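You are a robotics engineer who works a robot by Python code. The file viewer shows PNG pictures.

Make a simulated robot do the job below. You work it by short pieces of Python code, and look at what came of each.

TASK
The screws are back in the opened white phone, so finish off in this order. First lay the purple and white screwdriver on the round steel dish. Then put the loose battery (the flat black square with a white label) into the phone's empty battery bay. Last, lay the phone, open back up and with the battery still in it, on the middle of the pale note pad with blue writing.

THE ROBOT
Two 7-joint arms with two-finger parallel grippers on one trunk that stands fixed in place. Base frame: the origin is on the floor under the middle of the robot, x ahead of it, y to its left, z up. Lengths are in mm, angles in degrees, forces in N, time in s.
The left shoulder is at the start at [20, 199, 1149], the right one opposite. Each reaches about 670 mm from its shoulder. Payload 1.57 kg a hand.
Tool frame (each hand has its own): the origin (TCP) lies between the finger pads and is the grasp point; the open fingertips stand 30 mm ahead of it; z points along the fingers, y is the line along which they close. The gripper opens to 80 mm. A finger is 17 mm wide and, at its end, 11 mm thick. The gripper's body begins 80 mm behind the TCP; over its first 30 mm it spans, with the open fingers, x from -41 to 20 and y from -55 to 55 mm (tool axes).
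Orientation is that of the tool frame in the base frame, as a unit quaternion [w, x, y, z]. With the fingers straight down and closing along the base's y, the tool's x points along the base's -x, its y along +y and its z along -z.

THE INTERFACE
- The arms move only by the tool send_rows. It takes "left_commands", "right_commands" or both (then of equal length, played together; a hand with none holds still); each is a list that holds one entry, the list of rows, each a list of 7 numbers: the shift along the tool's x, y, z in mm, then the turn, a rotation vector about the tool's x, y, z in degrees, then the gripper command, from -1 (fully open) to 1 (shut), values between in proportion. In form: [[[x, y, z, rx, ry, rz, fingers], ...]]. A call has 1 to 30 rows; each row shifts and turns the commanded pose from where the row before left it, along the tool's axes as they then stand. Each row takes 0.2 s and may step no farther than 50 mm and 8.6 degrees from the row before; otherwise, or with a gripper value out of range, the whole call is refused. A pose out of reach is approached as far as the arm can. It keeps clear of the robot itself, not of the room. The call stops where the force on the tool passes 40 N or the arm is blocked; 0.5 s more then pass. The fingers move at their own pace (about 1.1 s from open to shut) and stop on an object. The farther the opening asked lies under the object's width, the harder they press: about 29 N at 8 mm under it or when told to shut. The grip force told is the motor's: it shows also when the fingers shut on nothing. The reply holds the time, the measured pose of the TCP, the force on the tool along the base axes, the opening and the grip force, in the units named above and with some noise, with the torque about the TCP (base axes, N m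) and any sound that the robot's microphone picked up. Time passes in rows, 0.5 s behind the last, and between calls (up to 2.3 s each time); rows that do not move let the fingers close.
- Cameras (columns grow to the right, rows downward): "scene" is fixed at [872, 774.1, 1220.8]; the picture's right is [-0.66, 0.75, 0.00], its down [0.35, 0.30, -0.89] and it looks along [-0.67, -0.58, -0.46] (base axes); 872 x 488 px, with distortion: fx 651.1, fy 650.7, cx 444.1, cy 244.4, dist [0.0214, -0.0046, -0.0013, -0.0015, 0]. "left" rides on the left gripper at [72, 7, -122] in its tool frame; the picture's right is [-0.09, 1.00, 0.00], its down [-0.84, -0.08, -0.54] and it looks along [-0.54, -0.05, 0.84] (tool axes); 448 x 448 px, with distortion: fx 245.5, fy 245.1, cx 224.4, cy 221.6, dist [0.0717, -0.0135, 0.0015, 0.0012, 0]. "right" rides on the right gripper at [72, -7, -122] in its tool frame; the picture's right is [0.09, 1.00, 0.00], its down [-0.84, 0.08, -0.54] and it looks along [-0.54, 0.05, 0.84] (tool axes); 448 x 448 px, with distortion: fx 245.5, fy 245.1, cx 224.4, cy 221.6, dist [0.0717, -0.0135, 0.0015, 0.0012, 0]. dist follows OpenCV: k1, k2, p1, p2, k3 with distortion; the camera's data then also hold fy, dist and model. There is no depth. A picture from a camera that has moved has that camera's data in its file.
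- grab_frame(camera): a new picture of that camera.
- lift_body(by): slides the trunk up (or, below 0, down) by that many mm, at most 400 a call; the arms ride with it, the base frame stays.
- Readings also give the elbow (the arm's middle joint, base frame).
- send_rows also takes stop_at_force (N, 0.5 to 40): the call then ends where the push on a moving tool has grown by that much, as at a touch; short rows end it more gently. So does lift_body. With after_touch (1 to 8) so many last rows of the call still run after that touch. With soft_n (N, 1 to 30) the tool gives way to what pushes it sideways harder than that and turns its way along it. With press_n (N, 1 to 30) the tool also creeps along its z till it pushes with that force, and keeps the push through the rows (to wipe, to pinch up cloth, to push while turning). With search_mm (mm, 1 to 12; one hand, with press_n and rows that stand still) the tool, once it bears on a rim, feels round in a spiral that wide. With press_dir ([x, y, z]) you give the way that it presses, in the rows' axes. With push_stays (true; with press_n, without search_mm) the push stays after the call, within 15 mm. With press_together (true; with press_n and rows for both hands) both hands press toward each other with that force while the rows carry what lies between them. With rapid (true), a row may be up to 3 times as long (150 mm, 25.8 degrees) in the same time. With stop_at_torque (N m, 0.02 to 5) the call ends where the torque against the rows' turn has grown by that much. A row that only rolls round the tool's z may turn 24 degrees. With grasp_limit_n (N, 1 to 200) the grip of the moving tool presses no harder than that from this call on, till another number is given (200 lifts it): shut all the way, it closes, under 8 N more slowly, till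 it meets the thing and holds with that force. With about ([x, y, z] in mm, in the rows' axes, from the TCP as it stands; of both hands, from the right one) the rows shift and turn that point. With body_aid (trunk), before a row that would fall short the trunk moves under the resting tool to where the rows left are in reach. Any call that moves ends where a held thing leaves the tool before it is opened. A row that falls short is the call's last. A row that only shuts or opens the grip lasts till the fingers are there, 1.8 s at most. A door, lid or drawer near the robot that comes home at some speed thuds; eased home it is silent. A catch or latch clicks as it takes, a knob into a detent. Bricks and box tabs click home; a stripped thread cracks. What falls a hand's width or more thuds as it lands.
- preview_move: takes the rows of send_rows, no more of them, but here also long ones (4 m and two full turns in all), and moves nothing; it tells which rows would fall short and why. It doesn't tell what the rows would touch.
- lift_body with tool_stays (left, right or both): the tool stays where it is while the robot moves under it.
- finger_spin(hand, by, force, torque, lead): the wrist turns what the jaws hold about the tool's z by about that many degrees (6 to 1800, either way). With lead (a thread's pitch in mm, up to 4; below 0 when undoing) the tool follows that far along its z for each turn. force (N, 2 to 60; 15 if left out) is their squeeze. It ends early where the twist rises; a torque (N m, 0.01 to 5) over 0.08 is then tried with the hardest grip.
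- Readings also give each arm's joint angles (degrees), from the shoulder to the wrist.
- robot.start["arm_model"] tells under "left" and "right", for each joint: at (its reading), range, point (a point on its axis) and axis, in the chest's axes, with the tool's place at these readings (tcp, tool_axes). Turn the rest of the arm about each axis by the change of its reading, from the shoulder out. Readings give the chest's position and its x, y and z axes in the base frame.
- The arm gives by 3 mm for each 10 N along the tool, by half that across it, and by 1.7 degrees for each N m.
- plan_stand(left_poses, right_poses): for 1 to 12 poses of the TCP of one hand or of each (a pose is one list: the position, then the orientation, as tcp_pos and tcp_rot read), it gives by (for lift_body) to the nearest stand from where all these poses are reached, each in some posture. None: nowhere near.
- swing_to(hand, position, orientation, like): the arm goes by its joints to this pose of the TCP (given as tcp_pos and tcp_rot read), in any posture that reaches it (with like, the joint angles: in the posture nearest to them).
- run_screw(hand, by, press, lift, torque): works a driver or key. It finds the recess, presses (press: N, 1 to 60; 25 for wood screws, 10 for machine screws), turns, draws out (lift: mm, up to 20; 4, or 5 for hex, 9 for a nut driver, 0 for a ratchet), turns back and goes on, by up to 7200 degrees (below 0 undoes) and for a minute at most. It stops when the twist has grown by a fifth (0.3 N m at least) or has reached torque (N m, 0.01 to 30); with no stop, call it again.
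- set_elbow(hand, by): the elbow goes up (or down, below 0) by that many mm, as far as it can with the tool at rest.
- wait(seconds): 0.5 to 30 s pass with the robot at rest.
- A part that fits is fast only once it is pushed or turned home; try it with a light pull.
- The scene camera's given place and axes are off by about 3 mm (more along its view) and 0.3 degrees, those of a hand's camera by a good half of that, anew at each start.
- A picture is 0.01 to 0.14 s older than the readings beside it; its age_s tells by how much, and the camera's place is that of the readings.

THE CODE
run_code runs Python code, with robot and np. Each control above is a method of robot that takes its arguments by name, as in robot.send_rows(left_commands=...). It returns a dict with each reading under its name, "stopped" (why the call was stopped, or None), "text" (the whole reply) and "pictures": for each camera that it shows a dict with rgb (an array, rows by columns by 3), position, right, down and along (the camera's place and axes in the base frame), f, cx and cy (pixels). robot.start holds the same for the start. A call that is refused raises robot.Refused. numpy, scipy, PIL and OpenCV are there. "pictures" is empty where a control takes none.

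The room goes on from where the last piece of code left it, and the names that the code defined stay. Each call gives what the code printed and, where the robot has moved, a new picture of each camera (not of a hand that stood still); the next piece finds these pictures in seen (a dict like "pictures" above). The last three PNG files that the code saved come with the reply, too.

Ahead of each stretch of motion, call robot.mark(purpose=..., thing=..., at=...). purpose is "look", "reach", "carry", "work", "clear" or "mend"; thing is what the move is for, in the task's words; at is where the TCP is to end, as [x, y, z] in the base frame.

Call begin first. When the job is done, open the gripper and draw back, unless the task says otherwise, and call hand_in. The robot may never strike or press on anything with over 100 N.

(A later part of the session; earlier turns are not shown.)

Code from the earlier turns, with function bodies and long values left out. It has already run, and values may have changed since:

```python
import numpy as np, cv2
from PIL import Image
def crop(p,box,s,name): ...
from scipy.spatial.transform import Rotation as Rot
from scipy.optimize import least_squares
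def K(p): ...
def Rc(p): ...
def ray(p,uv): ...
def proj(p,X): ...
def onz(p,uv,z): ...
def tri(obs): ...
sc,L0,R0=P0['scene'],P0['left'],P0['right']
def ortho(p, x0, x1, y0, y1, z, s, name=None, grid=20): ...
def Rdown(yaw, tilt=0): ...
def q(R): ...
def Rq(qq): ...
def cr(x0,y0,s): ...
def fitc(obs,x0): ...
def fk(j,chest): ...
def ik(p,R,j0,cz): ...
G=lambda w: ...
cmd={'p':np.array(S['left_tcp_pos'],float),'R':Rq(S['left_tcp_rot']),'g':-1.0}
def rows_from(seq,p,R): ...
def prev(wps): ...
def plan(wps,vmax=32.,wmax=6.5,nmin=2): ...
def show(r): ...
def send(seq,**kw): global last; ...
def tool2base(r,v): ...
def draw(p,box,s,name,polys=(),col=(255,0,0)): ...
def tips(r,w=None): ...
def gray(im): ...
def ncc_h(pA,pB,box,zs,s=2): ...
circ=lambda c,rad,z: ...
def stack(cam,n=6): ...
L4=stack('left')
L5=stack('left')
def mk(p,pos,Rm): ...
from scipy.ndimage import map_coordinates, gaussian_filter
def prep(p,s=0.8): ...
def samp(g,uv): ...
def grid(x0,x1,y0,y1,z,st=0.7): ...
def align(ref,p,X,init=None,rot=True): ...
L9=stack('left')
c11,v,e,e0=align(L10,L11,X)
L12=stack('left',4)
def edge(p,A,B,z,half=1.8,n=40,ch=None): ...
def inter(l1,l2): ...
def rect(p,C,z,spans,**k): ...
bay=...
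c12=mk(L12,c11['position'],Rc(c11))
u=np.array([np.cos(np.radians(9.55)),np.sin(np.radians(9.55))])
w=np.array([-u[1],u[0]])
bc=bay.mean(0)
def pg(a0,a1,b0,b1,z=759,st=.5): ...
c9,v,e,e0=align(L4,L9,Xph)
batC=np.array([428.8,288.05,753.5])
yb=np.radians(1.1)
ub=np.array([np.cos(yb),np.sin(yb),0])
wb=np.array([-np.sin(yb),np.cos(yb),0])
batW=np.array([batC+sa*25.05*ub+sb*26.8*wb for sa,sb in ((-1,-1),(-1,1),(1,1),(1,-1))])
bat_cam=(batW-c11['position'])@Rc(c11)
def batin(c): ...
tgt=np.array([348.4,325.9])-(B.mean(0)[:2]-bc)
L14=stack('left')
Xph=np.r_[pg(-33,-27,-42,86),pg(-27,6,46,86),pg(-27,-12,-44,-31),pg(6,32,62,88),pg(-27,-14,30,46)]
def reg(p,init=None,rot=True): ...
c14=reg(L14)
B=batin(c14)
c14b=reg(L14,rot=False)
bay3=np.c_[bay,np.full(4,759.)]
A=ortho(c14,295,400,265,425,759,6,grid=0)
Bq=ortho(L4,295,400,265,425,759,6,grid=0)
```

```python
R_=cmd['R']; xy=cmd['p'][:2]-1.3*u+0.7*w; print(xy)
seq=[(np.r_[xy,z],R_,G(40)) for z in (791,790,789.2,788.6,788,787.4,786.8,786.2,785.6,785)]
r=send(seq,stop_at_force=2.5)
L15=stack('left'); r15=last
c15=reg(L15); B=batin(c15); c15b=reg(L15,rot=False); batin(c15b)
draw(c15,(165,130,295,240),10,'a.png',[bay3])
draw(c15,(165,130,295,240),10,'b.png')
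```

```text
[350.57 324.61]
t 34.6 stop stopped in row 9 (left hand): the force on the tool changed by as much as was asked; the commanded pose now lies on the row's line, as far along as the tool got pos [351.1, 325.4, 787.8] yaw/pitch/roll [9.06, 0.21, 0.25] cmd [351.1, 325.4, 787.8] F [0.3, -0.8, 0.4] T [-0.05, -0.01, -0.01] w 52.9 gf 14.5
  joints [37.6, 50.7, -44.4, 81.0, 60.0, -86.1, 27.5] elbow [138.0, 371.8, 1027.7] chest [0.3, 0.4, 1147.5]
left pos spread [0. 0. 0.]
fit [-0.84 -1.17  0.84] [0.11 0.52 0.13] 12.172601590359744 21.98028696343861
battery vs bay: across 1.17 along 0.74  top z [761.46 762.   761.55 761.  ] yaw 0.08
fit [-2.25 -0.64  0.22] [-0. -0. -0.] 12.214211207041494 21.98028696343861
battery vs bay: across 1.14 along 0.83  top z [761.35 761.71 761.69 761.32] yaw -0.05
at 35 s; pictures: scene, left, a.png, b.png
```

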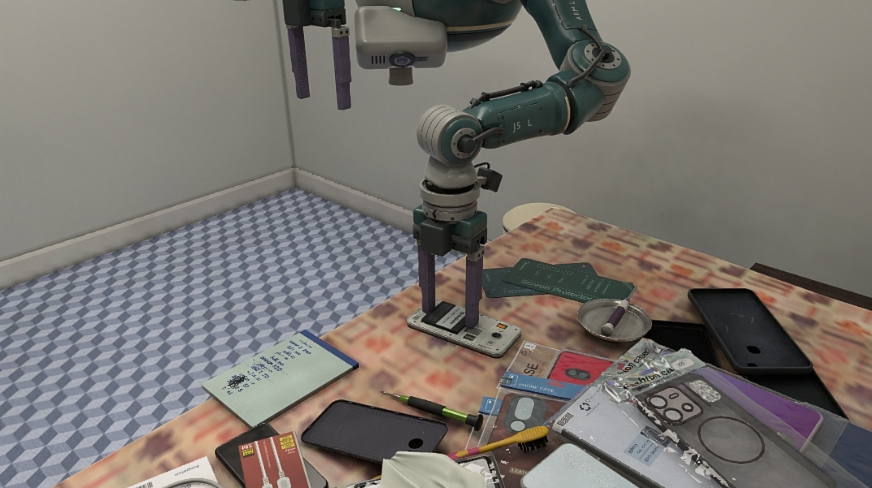

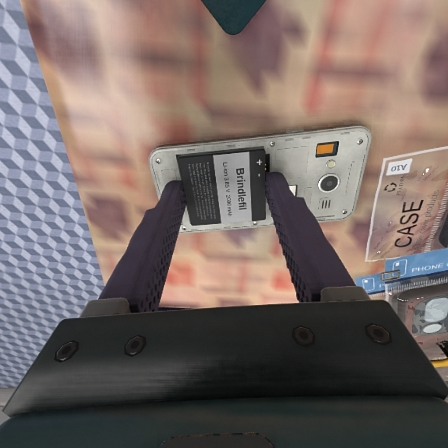

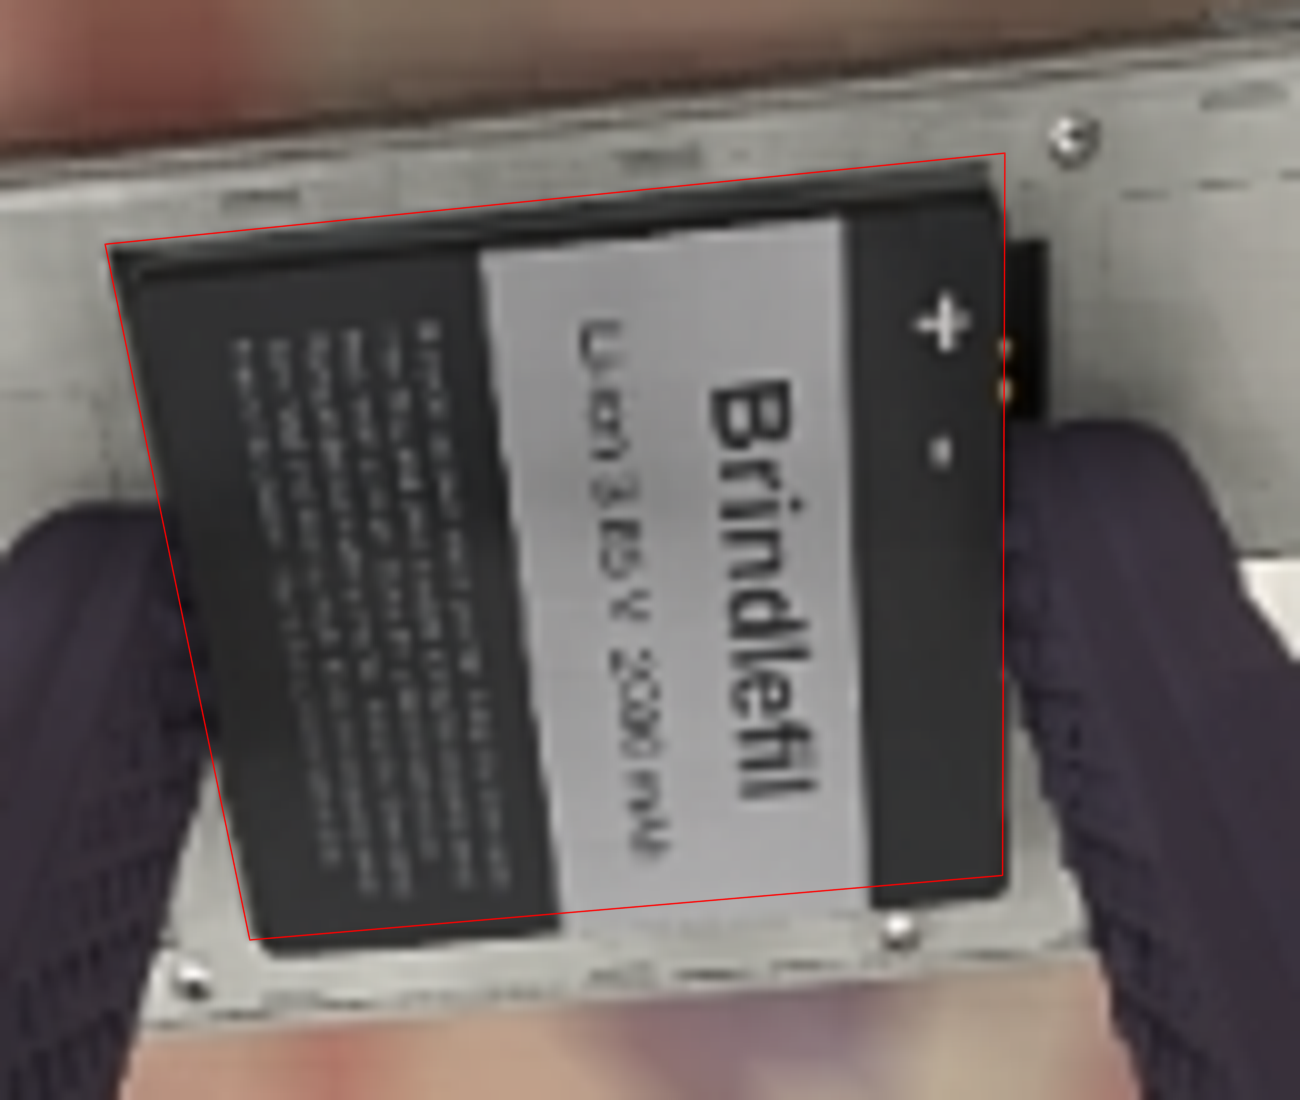

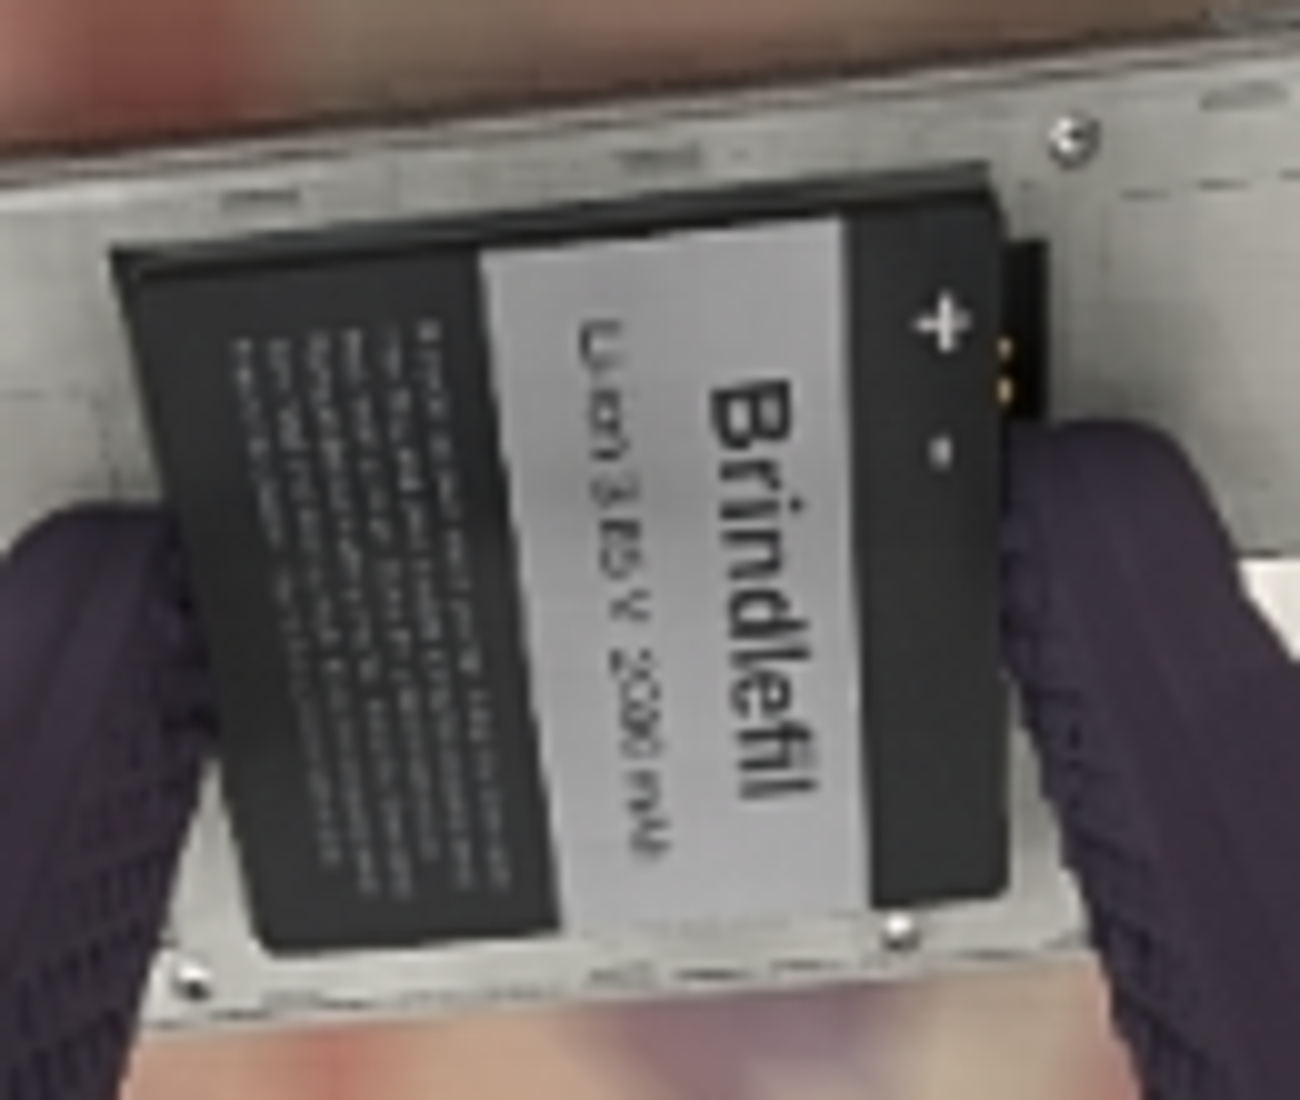

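```python
cmd['R']=R_; cmd['p']=np.r_[xy,787.0]
d=np.r_[-0.75*u-1.0*w,0.3]
r=send([(cmd['p']+d,R_,G(40)),(cmd['p']+d,R_,G(40))])
L16=stack('left'); r16=last
c16=reg(L16); B=batin(c16); c16b=reg(L16,rot=False); batin(c16b)
draw(c16,(165,130,295,240),10,'b.png')
```

```text
t 35.2 stop None pos [350.3, 325.9, 788.2] yaw/pitch/roll [8.95, 0.2, 0.36] cmd [350.0, 323.5, 787.3] F [0.5, 0.8, -0.3] T [-0.04, -0.02, 0.01] w 52.9 gf 14.3
  joints [37.6, 50.6, -44.4, 81.2, 59.8, -86.2, 27.8] elbow [135.4, 368.7, 1027.5] chest [0.3, 0.5, 1147.5]
left pos spread [0. 0. 0.]
fit [0.54 0.06 1.14] [-0.1   0.38  0.08] 11.843687825866326 21.98028696343861
battery vs bay: across 0.95 along -0.16  top z [761.71 762.09 761.8  761.41] yaw 0.08
fit [-0.46 -0.02  0.45] [-0. -0. -0.] 11.89557372927547 21.98028696343861
battery vs bay: across 0.95 along -0.09  top z [761.31 761.72 761.77 761.35] yaw 0.00
at 35 s; pictures: scene, b.png
```

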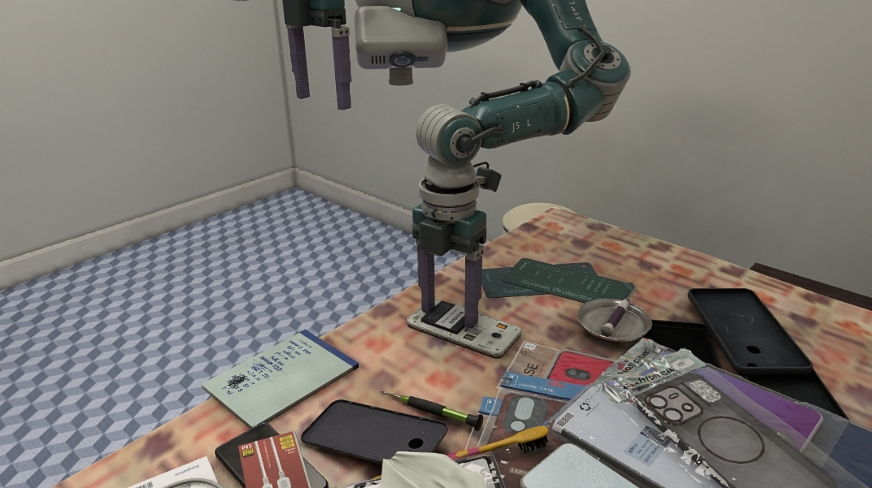

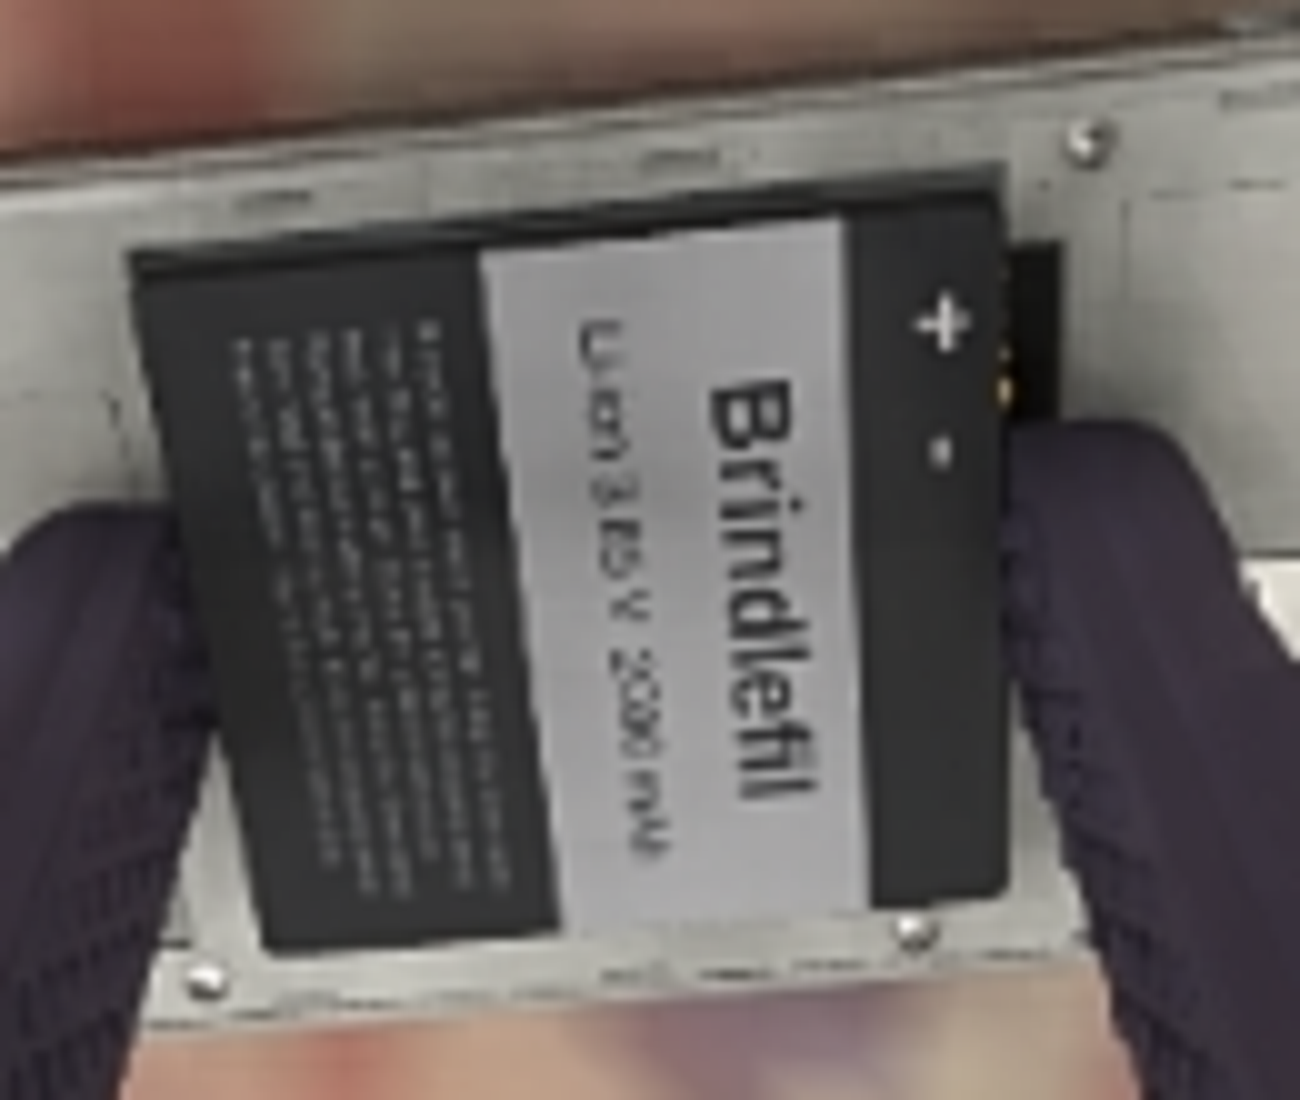

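```python
d=np.r_[-0.55*u-0.05*w,-0.2]
r=send([(cmd['p']+d,R_,G(40))])
L17=stack('left'); r17=last
c17=reg(L17); B=batin(c17); c17b=reg(L17,rot=False); batin(c17b)
draw(c17,(165,130,295,240),10,'b.png')
```

```text
t 35.6 stop None pos [350.2, 323.9, 788.0] yaw/pitch/roll [9.06, 0.21, 0.25] cmd [349.5, 323.4, 787.1] F [0.3, 0.9, 0.1] T [0.0, -0.04, 0.02] w 52.9 gf 14.4
  joints [37.4, 50.7, -44.4, 81.6, 59.9, -86.2, 28.0] elbow [133.6, 374.4, 1026.2] chest [0.3, 0.4, 1147.5]
left pos spread [0. 0. 0.]
fit [0.02 0.39 0.64] [-0.03  0.46  0.3 ] 11.821325973274893 21.98028696343861
battery vs bay: across 0.34 along -0.67  top z [761.67 762.04 761.58 761.21] yaw 0.15
fit [-1.33  0.82 -0.32] [ 0. -0.  0.] 12.170413408225876 21.98028696343861
battery vs bay: across 0.24 along -0.51  top z [761.09 761.42 761.36 761.03] yaw -0.14
at 36 s; pictures: scene, b.png
```

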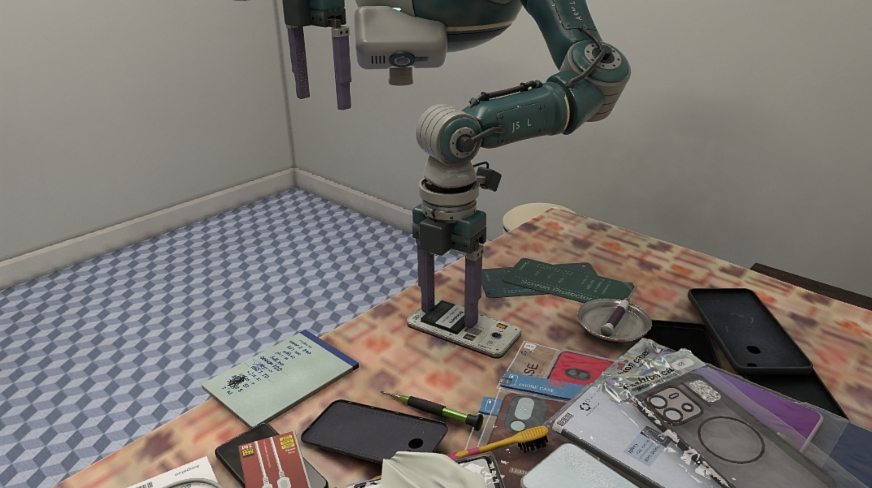

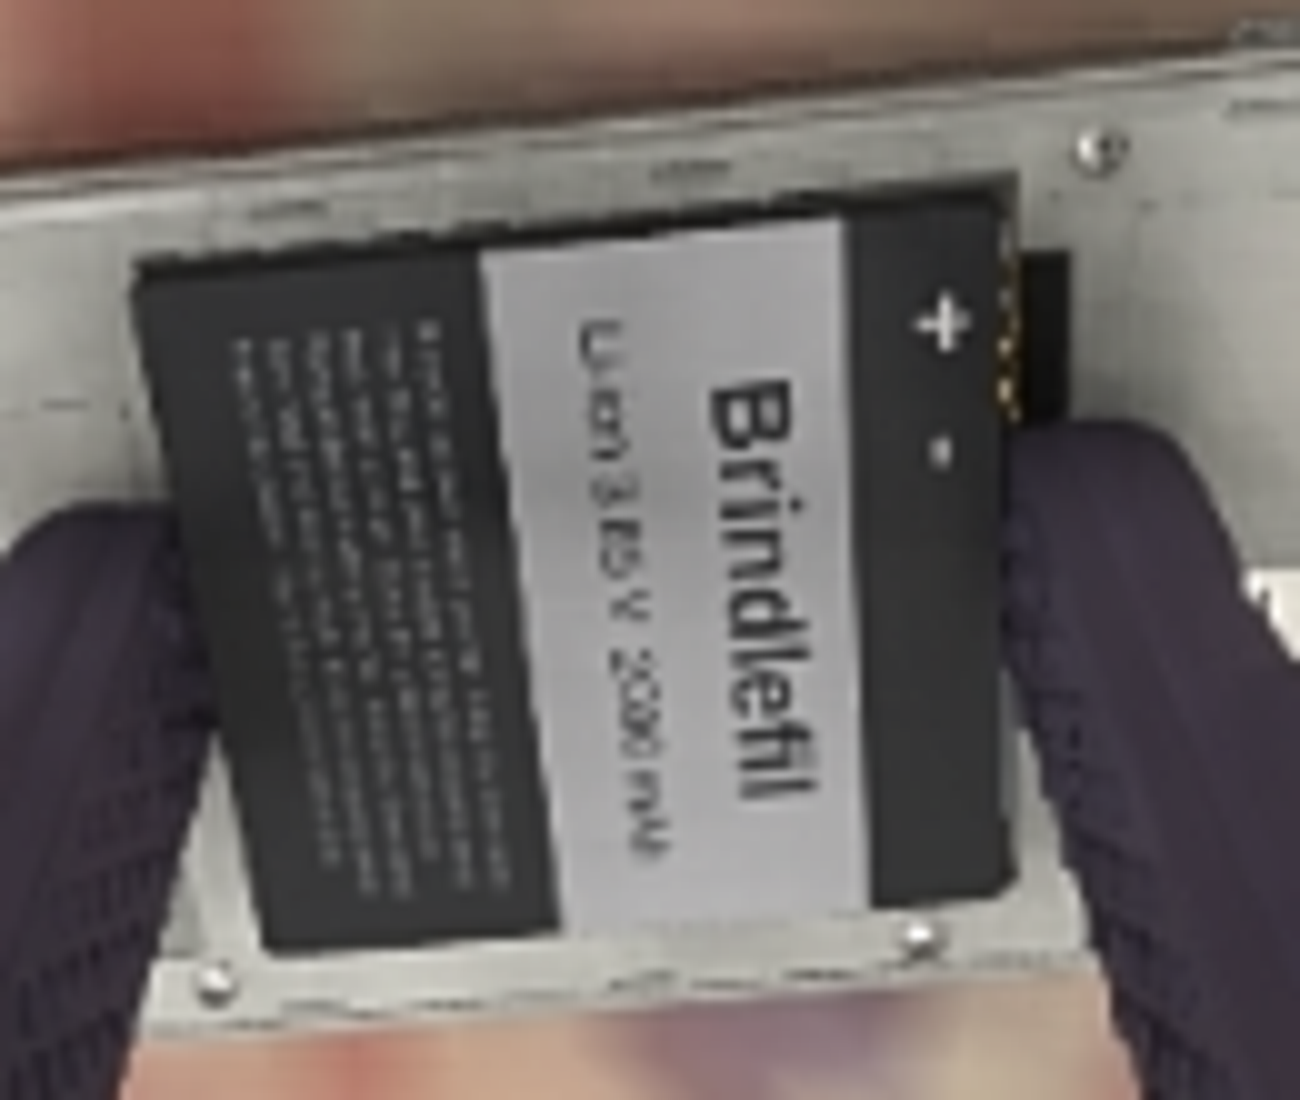

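```python
r=send([(cmd['p'],R_,G(60))])
print([l for l in r['text'].split('\n') if 'sound' in l or 'heard' in l])
L18=stack('left'); r18=last; sc18=stack('scene')
c18=reg(L18)
draw(c18,(165,130,295,240),10,'b.png')
draw(sc18,(395,280,535,370),10,'a.png')
ortho(c18,295,400,265,425,759,8,'c.png',10);
```

```text
t 36.4 stop None pos [349.3, 323.5, 788.3] yaw/pitch/roll [9.06, 0.21, 0.25] cmd [349.5, 323.4, 787.1] F [-1.0, -0.7, 0.1] T [0.02, -0.02, 0.02] w 59.8 gf 0.0
  joints [37.3, 50.9, -44.3, 81.7, 60.0, -86.1, 28.0] elbow [133.6, 374.4, 1026.2] chest [0.3, 0.4, 1147.5]
[]
left pos spread [0. 0. 0.]
scene pos spread [0. 0. 0.]
fit [-0.84  0.26 -0.79] [-0.13  0.13  0.27] 11.481734813068169 21.98028696343861
at 36 s; pictures: scene, left, b.png, a.png, c.png
```

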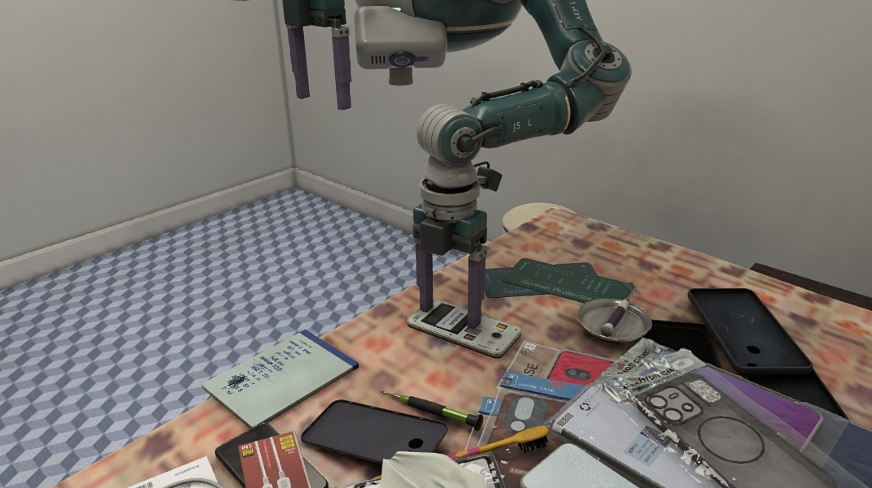

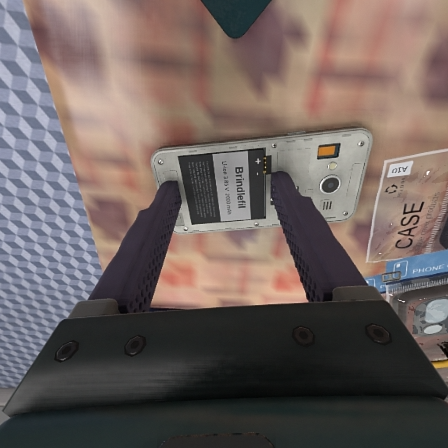

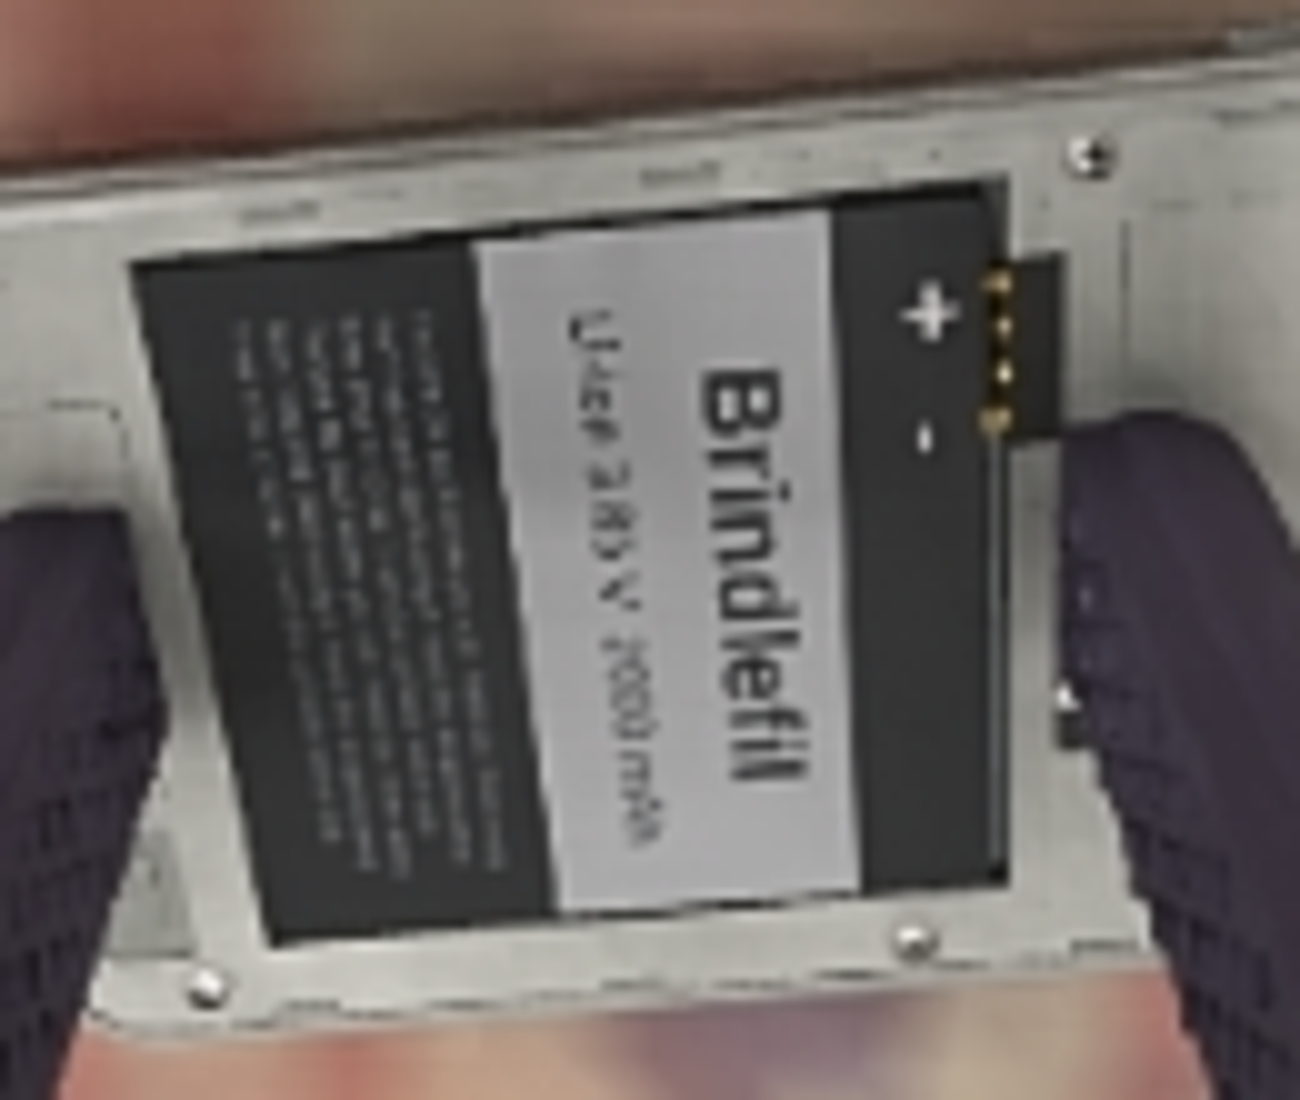

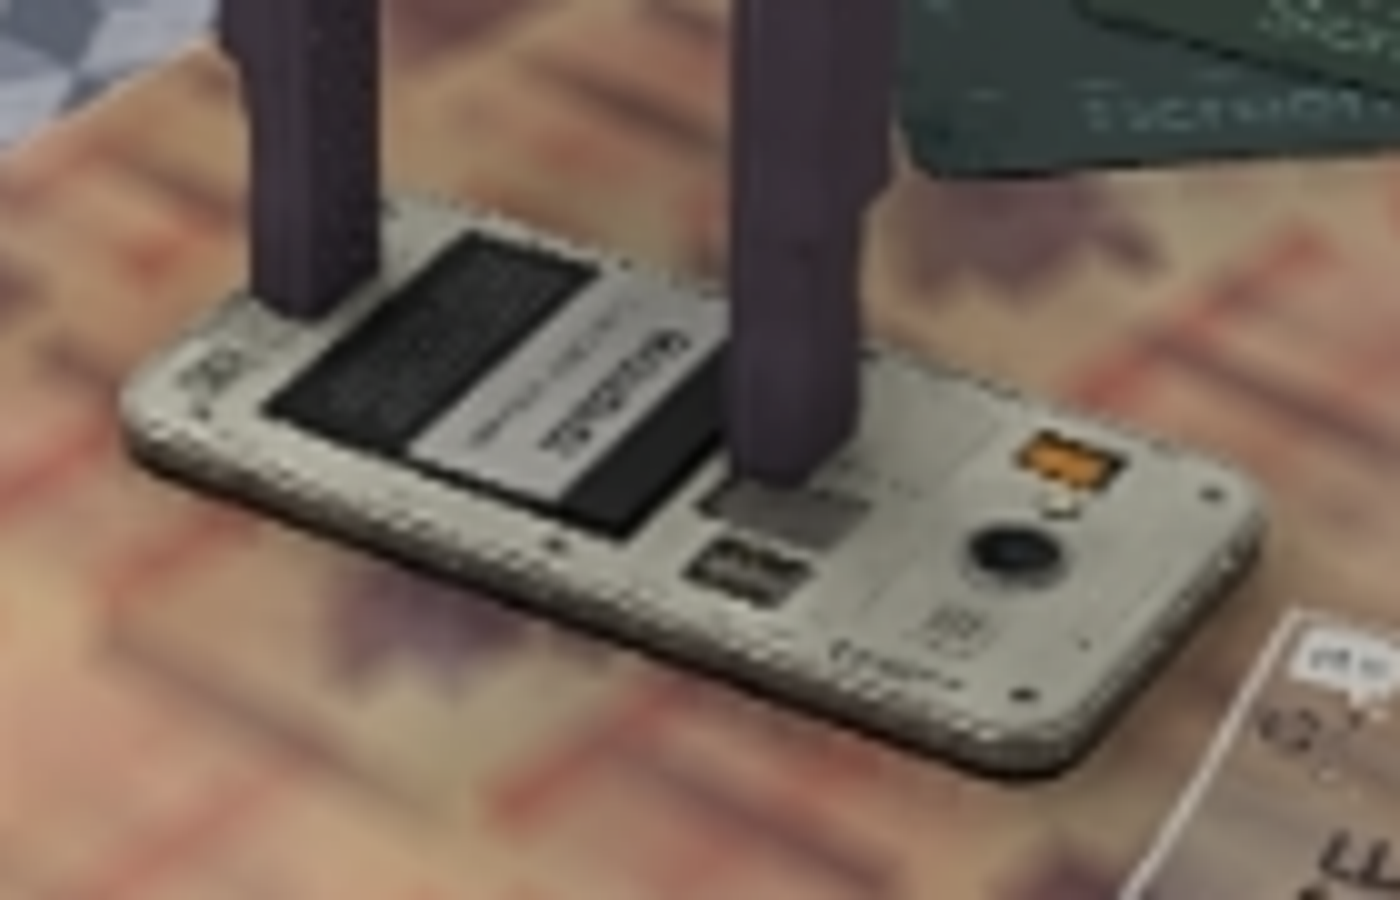

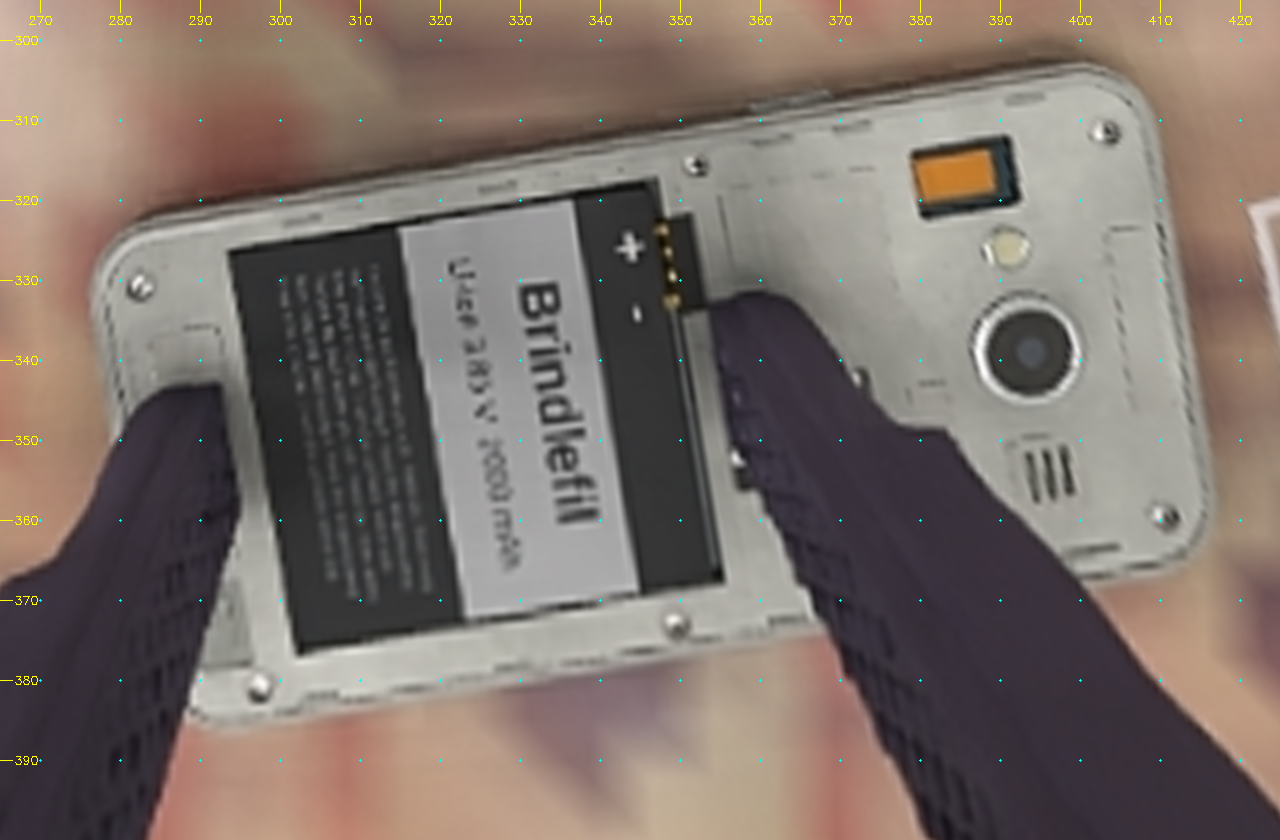

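```python
# battery pose in the bay, against the same battery held level on the rim (L17)
g=grid(-24,24,-20,25,0,.5); Bh=bat_cam@Rc(c17).T+c17['position']; Cb=Bh.mean(0)
ex=(Bh[2]+Bh[3]-Bh[0]-Bh[1]); ex/=np.linalg.norm(ex); ey=(Bh[1]+Bh[2]-Bh[0]-Bh[3]); ey/=np.linalg.norm(ey)
Xb=g[:,:1]*ex+g[:,1:2]*ey
gr=samp(prep(L17),proj(c17,Cb+Xb)); g18=prep(L18)
def f(v): return samp(g18,proj(c18,Cb+v[:3]+Rot.from_rotvec(v[3:6]/25).apply(Xb)))*(1+v[6])-gr
s=least_squares(f,[0,0,-3,0,0,0,0],loss='soft_l1',f_scale=4); print('shift',s.x[:3],'tilt deg',np.degrees(s.x[3:6]/25))
# phone outline and pad
def pp(a_,b_): return bc+a_*u+b_*w
ph=rect(L4,[pp(-32.5,-43.5),pp(-32.5,89),pp(32.5,89),pp(32.5,-43.5)],757.5,[(.1,.55),(.15,.85),(.7,.9),(.15,.4)],half=2.5)
pad=rect(sc,[(481,203),(481,302),(621,301),(621,202)],756,[(.35,.95),(.2,.9),(.1,.9),(.2,.9)],half=2.5)
pad2=rect(L0,[(479,205),(480,303),(623,302),(622,201)],756,[(.35,.95),(.2,.9),(.3,.9),(.2,.9)],half=2.5)
print(pad,pad2)
ortho(L5,470,640,185,325,756,6,'a.png',10); ortho(sc18,470,640,185,325,756,6,'b.png',10)
draw(sc18,(195,320,370,440),8,'c.png')
```

```text
shift [ 0.39  0.29 -3.58] tilt deg [ 0.29 -1.07  0.3 ]
centre [344.41 346.46] sides [134.24  65.1  135.84  63.46] ang [ 9.37 10.13  8.67  8.72] rms [0.09 1.09 0.54 0.05]
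centre [551.74 252.62] sides [100.7  140.52  98.88 140.19] ang [-0.9  -1.18 -1.09 -0.44] rms [0.18 0.06 0.05 1.03]
centre [550.81 252.04] sides [ 99.9  144.33 100.2  143.72] ang [-0.68 -0.91 -1.04 -1.02] rms [0.28 0.35 0.43 0.58]
[[480.78 203.27]
 [482.36 303.95]
 [622.85 301.06]
 [620.97 202.2 ]] [[478.21 203.3 ]
 [479.4  303.2 ]
 [623.71 300.91]
 [621.9  200.73]]
at 36 s; pictures: a.png, b.png, c.png
```

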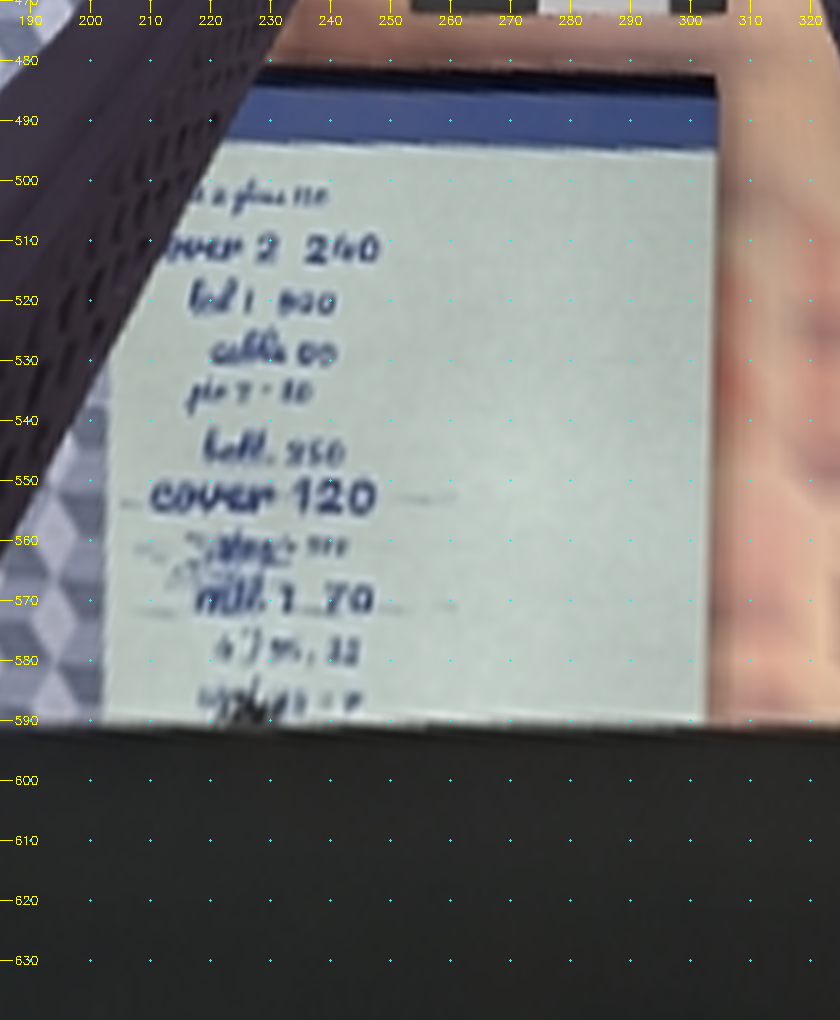

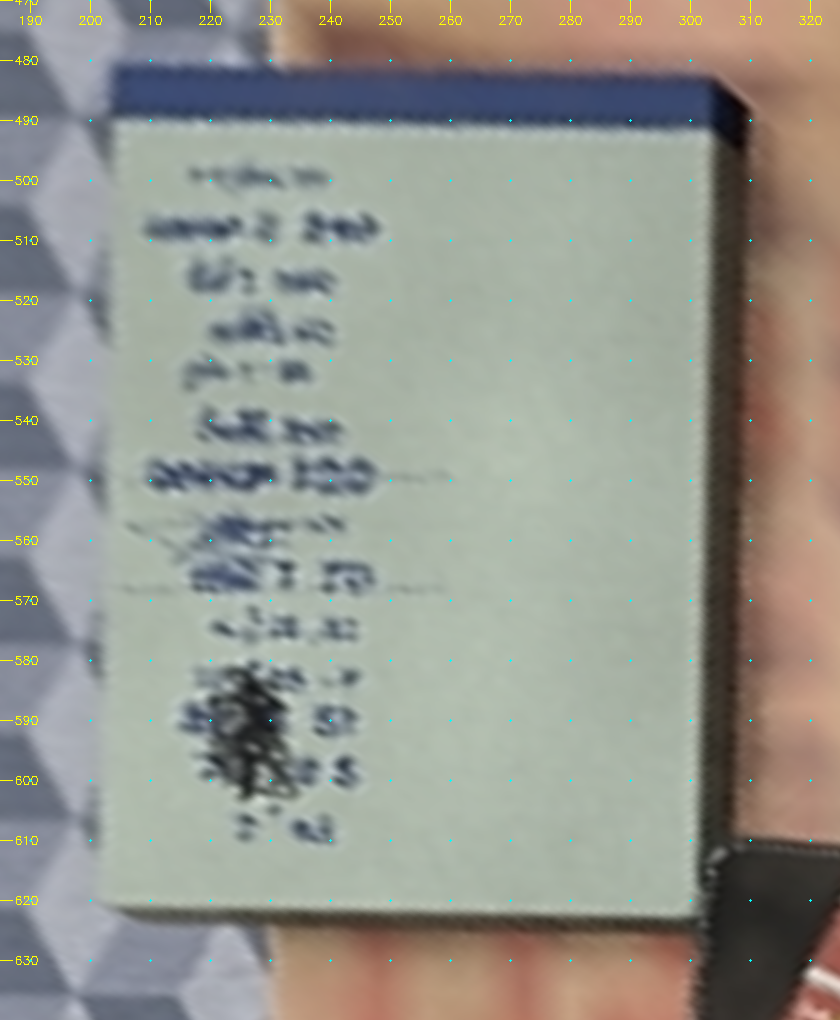

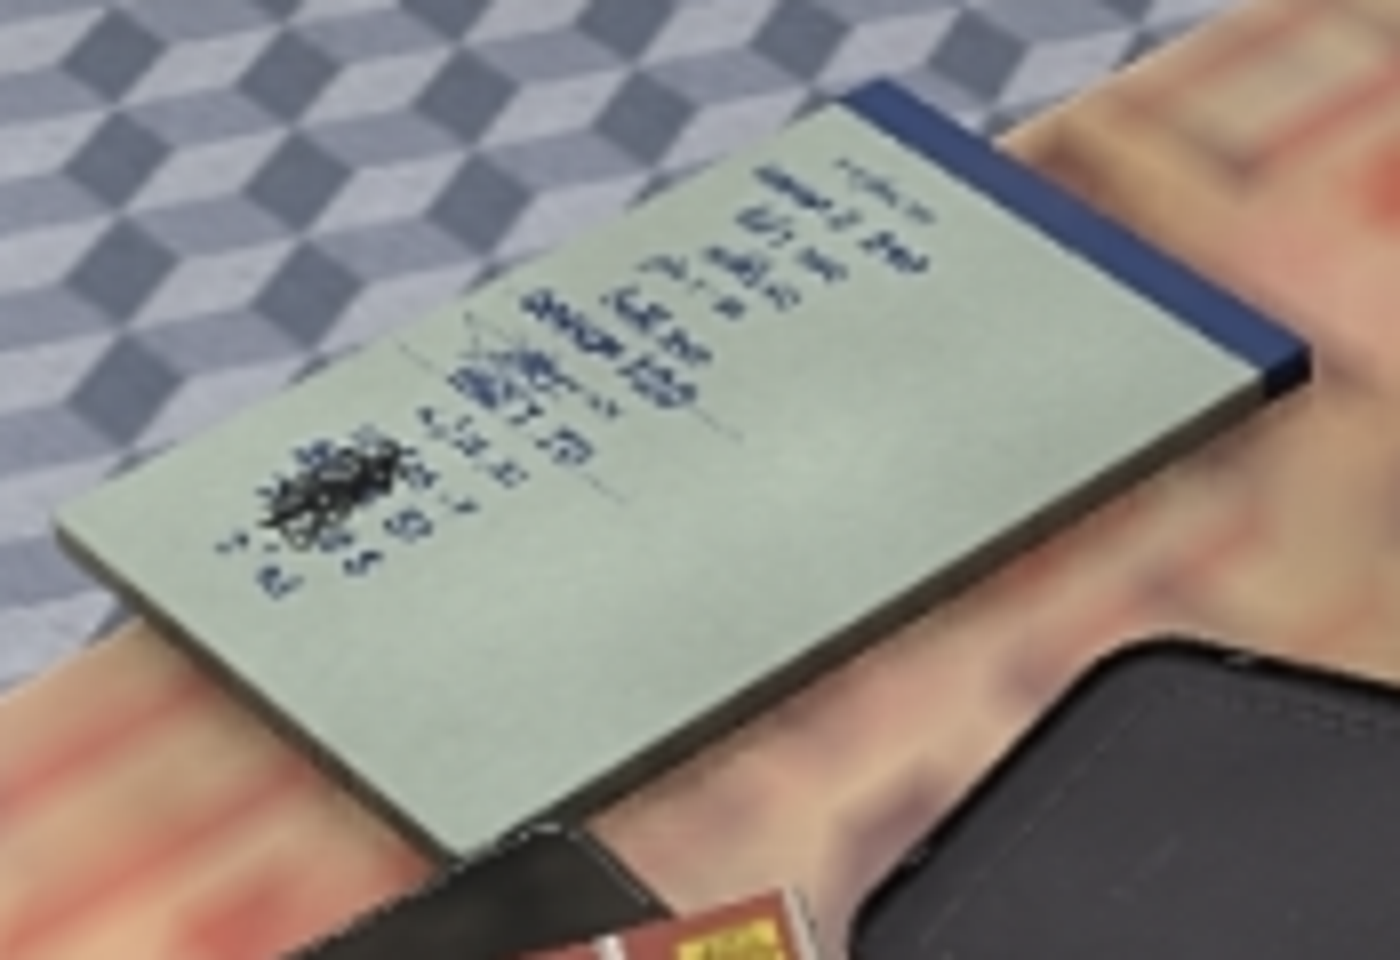

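```python
C=np.array([344.3,346.4]); yawP=99.5; TILT=30
def tcp(T,R): return np.array(T,float)-R.apply([0,0,30])
Rg=Rdown(yawP,TILT); Tg=np.r_[C+2*w,754.2]
T0=cmd['p']+cmd['R'].apply([0,0,30])
wps=[(tcp(T0+[0,0,10],cmd['R']),cmd['R'],64)]
for s_,z in ((.15,780),(.4,788),(.7,788),(.9,782),(1,774)):
    R=Rdown(9.2+(yawP-9.2)*min(1,s_*1.05),TILT*s_); wps.append((tcp(np.r_[T0[:2]+(Tg[:2]-T0[:2])*s_,z],R),R,80))
seq=plan(wps,vmax=12,wmax=7.5); print(len(seq))
Rp=Rdown(-1,TILT); Tp=np.array([554,252.7,759.5])
full=[(p,R) for p,R,_ in seq]+[(tcp(Tg,Rg),Rg),(tcp(Tg+[0,0,30],Rg),Rg),(tcp([450,300,790],Rdown(50,TILT)),Rdown(50,TILT)),(tcp(Tp+[0,0,25],Rp),Rp),(tcp(Tp-[0,0,4],Rp),Rp)]
print(prev(full)); print(tcp(Tg,Rg),tcp(Tp,Rp))
rw=np.array(rows_from(seq,cmd['p'],cmd['R'])); print(np.linalg.norm(rw[:,3:6],axis=1).max())
```

```text
16
every row is in reach
[346.44 333.58 780.18] [539.   252.96 785.48]
7.024144820547288
at 36 s; pictures: scene
```

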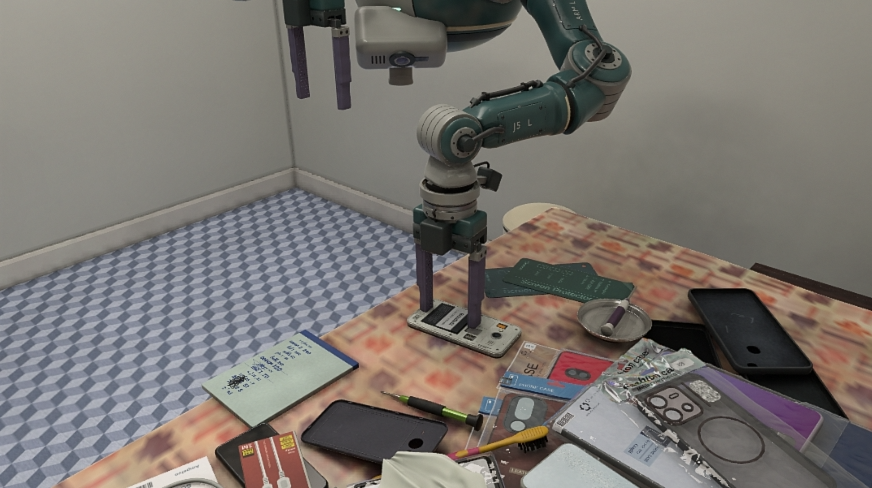

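```python
robot.mark(purpose='reach',thing='white phone',at=[346,334,780])
r=send(seq)
L19=stack('left'); r19=last; sc19=stack('scene')
ortho(L19,280,410,265,425,759,7,'c.png',10)
draw(sc19,(385,250,535,370),9,'a.png',tips(r19))
```

```text
t 39.9 stop None pos [345.1, 334.2, 801.3] yaw/pitch/roll [99.63, -29.95, 0.11] cmd [346.4, 333.6, 800.0] F [-0.8, -0.2, -0.2] T [0.0, 0.0, 0.0] w 80.2 gf 0.0
  joints [36.4, 34.2, -41.9, 82.2, 22.4, -110.3, 122.7] elbow [158.8, 321.5, 990.7] chest [0.3, 0.3, 1147.5]
left pos spread [0. 0. 0.]
scene pos spread [0. 0. 0.]
at 40 s; pictures: scene, left, c.png, a.png
```

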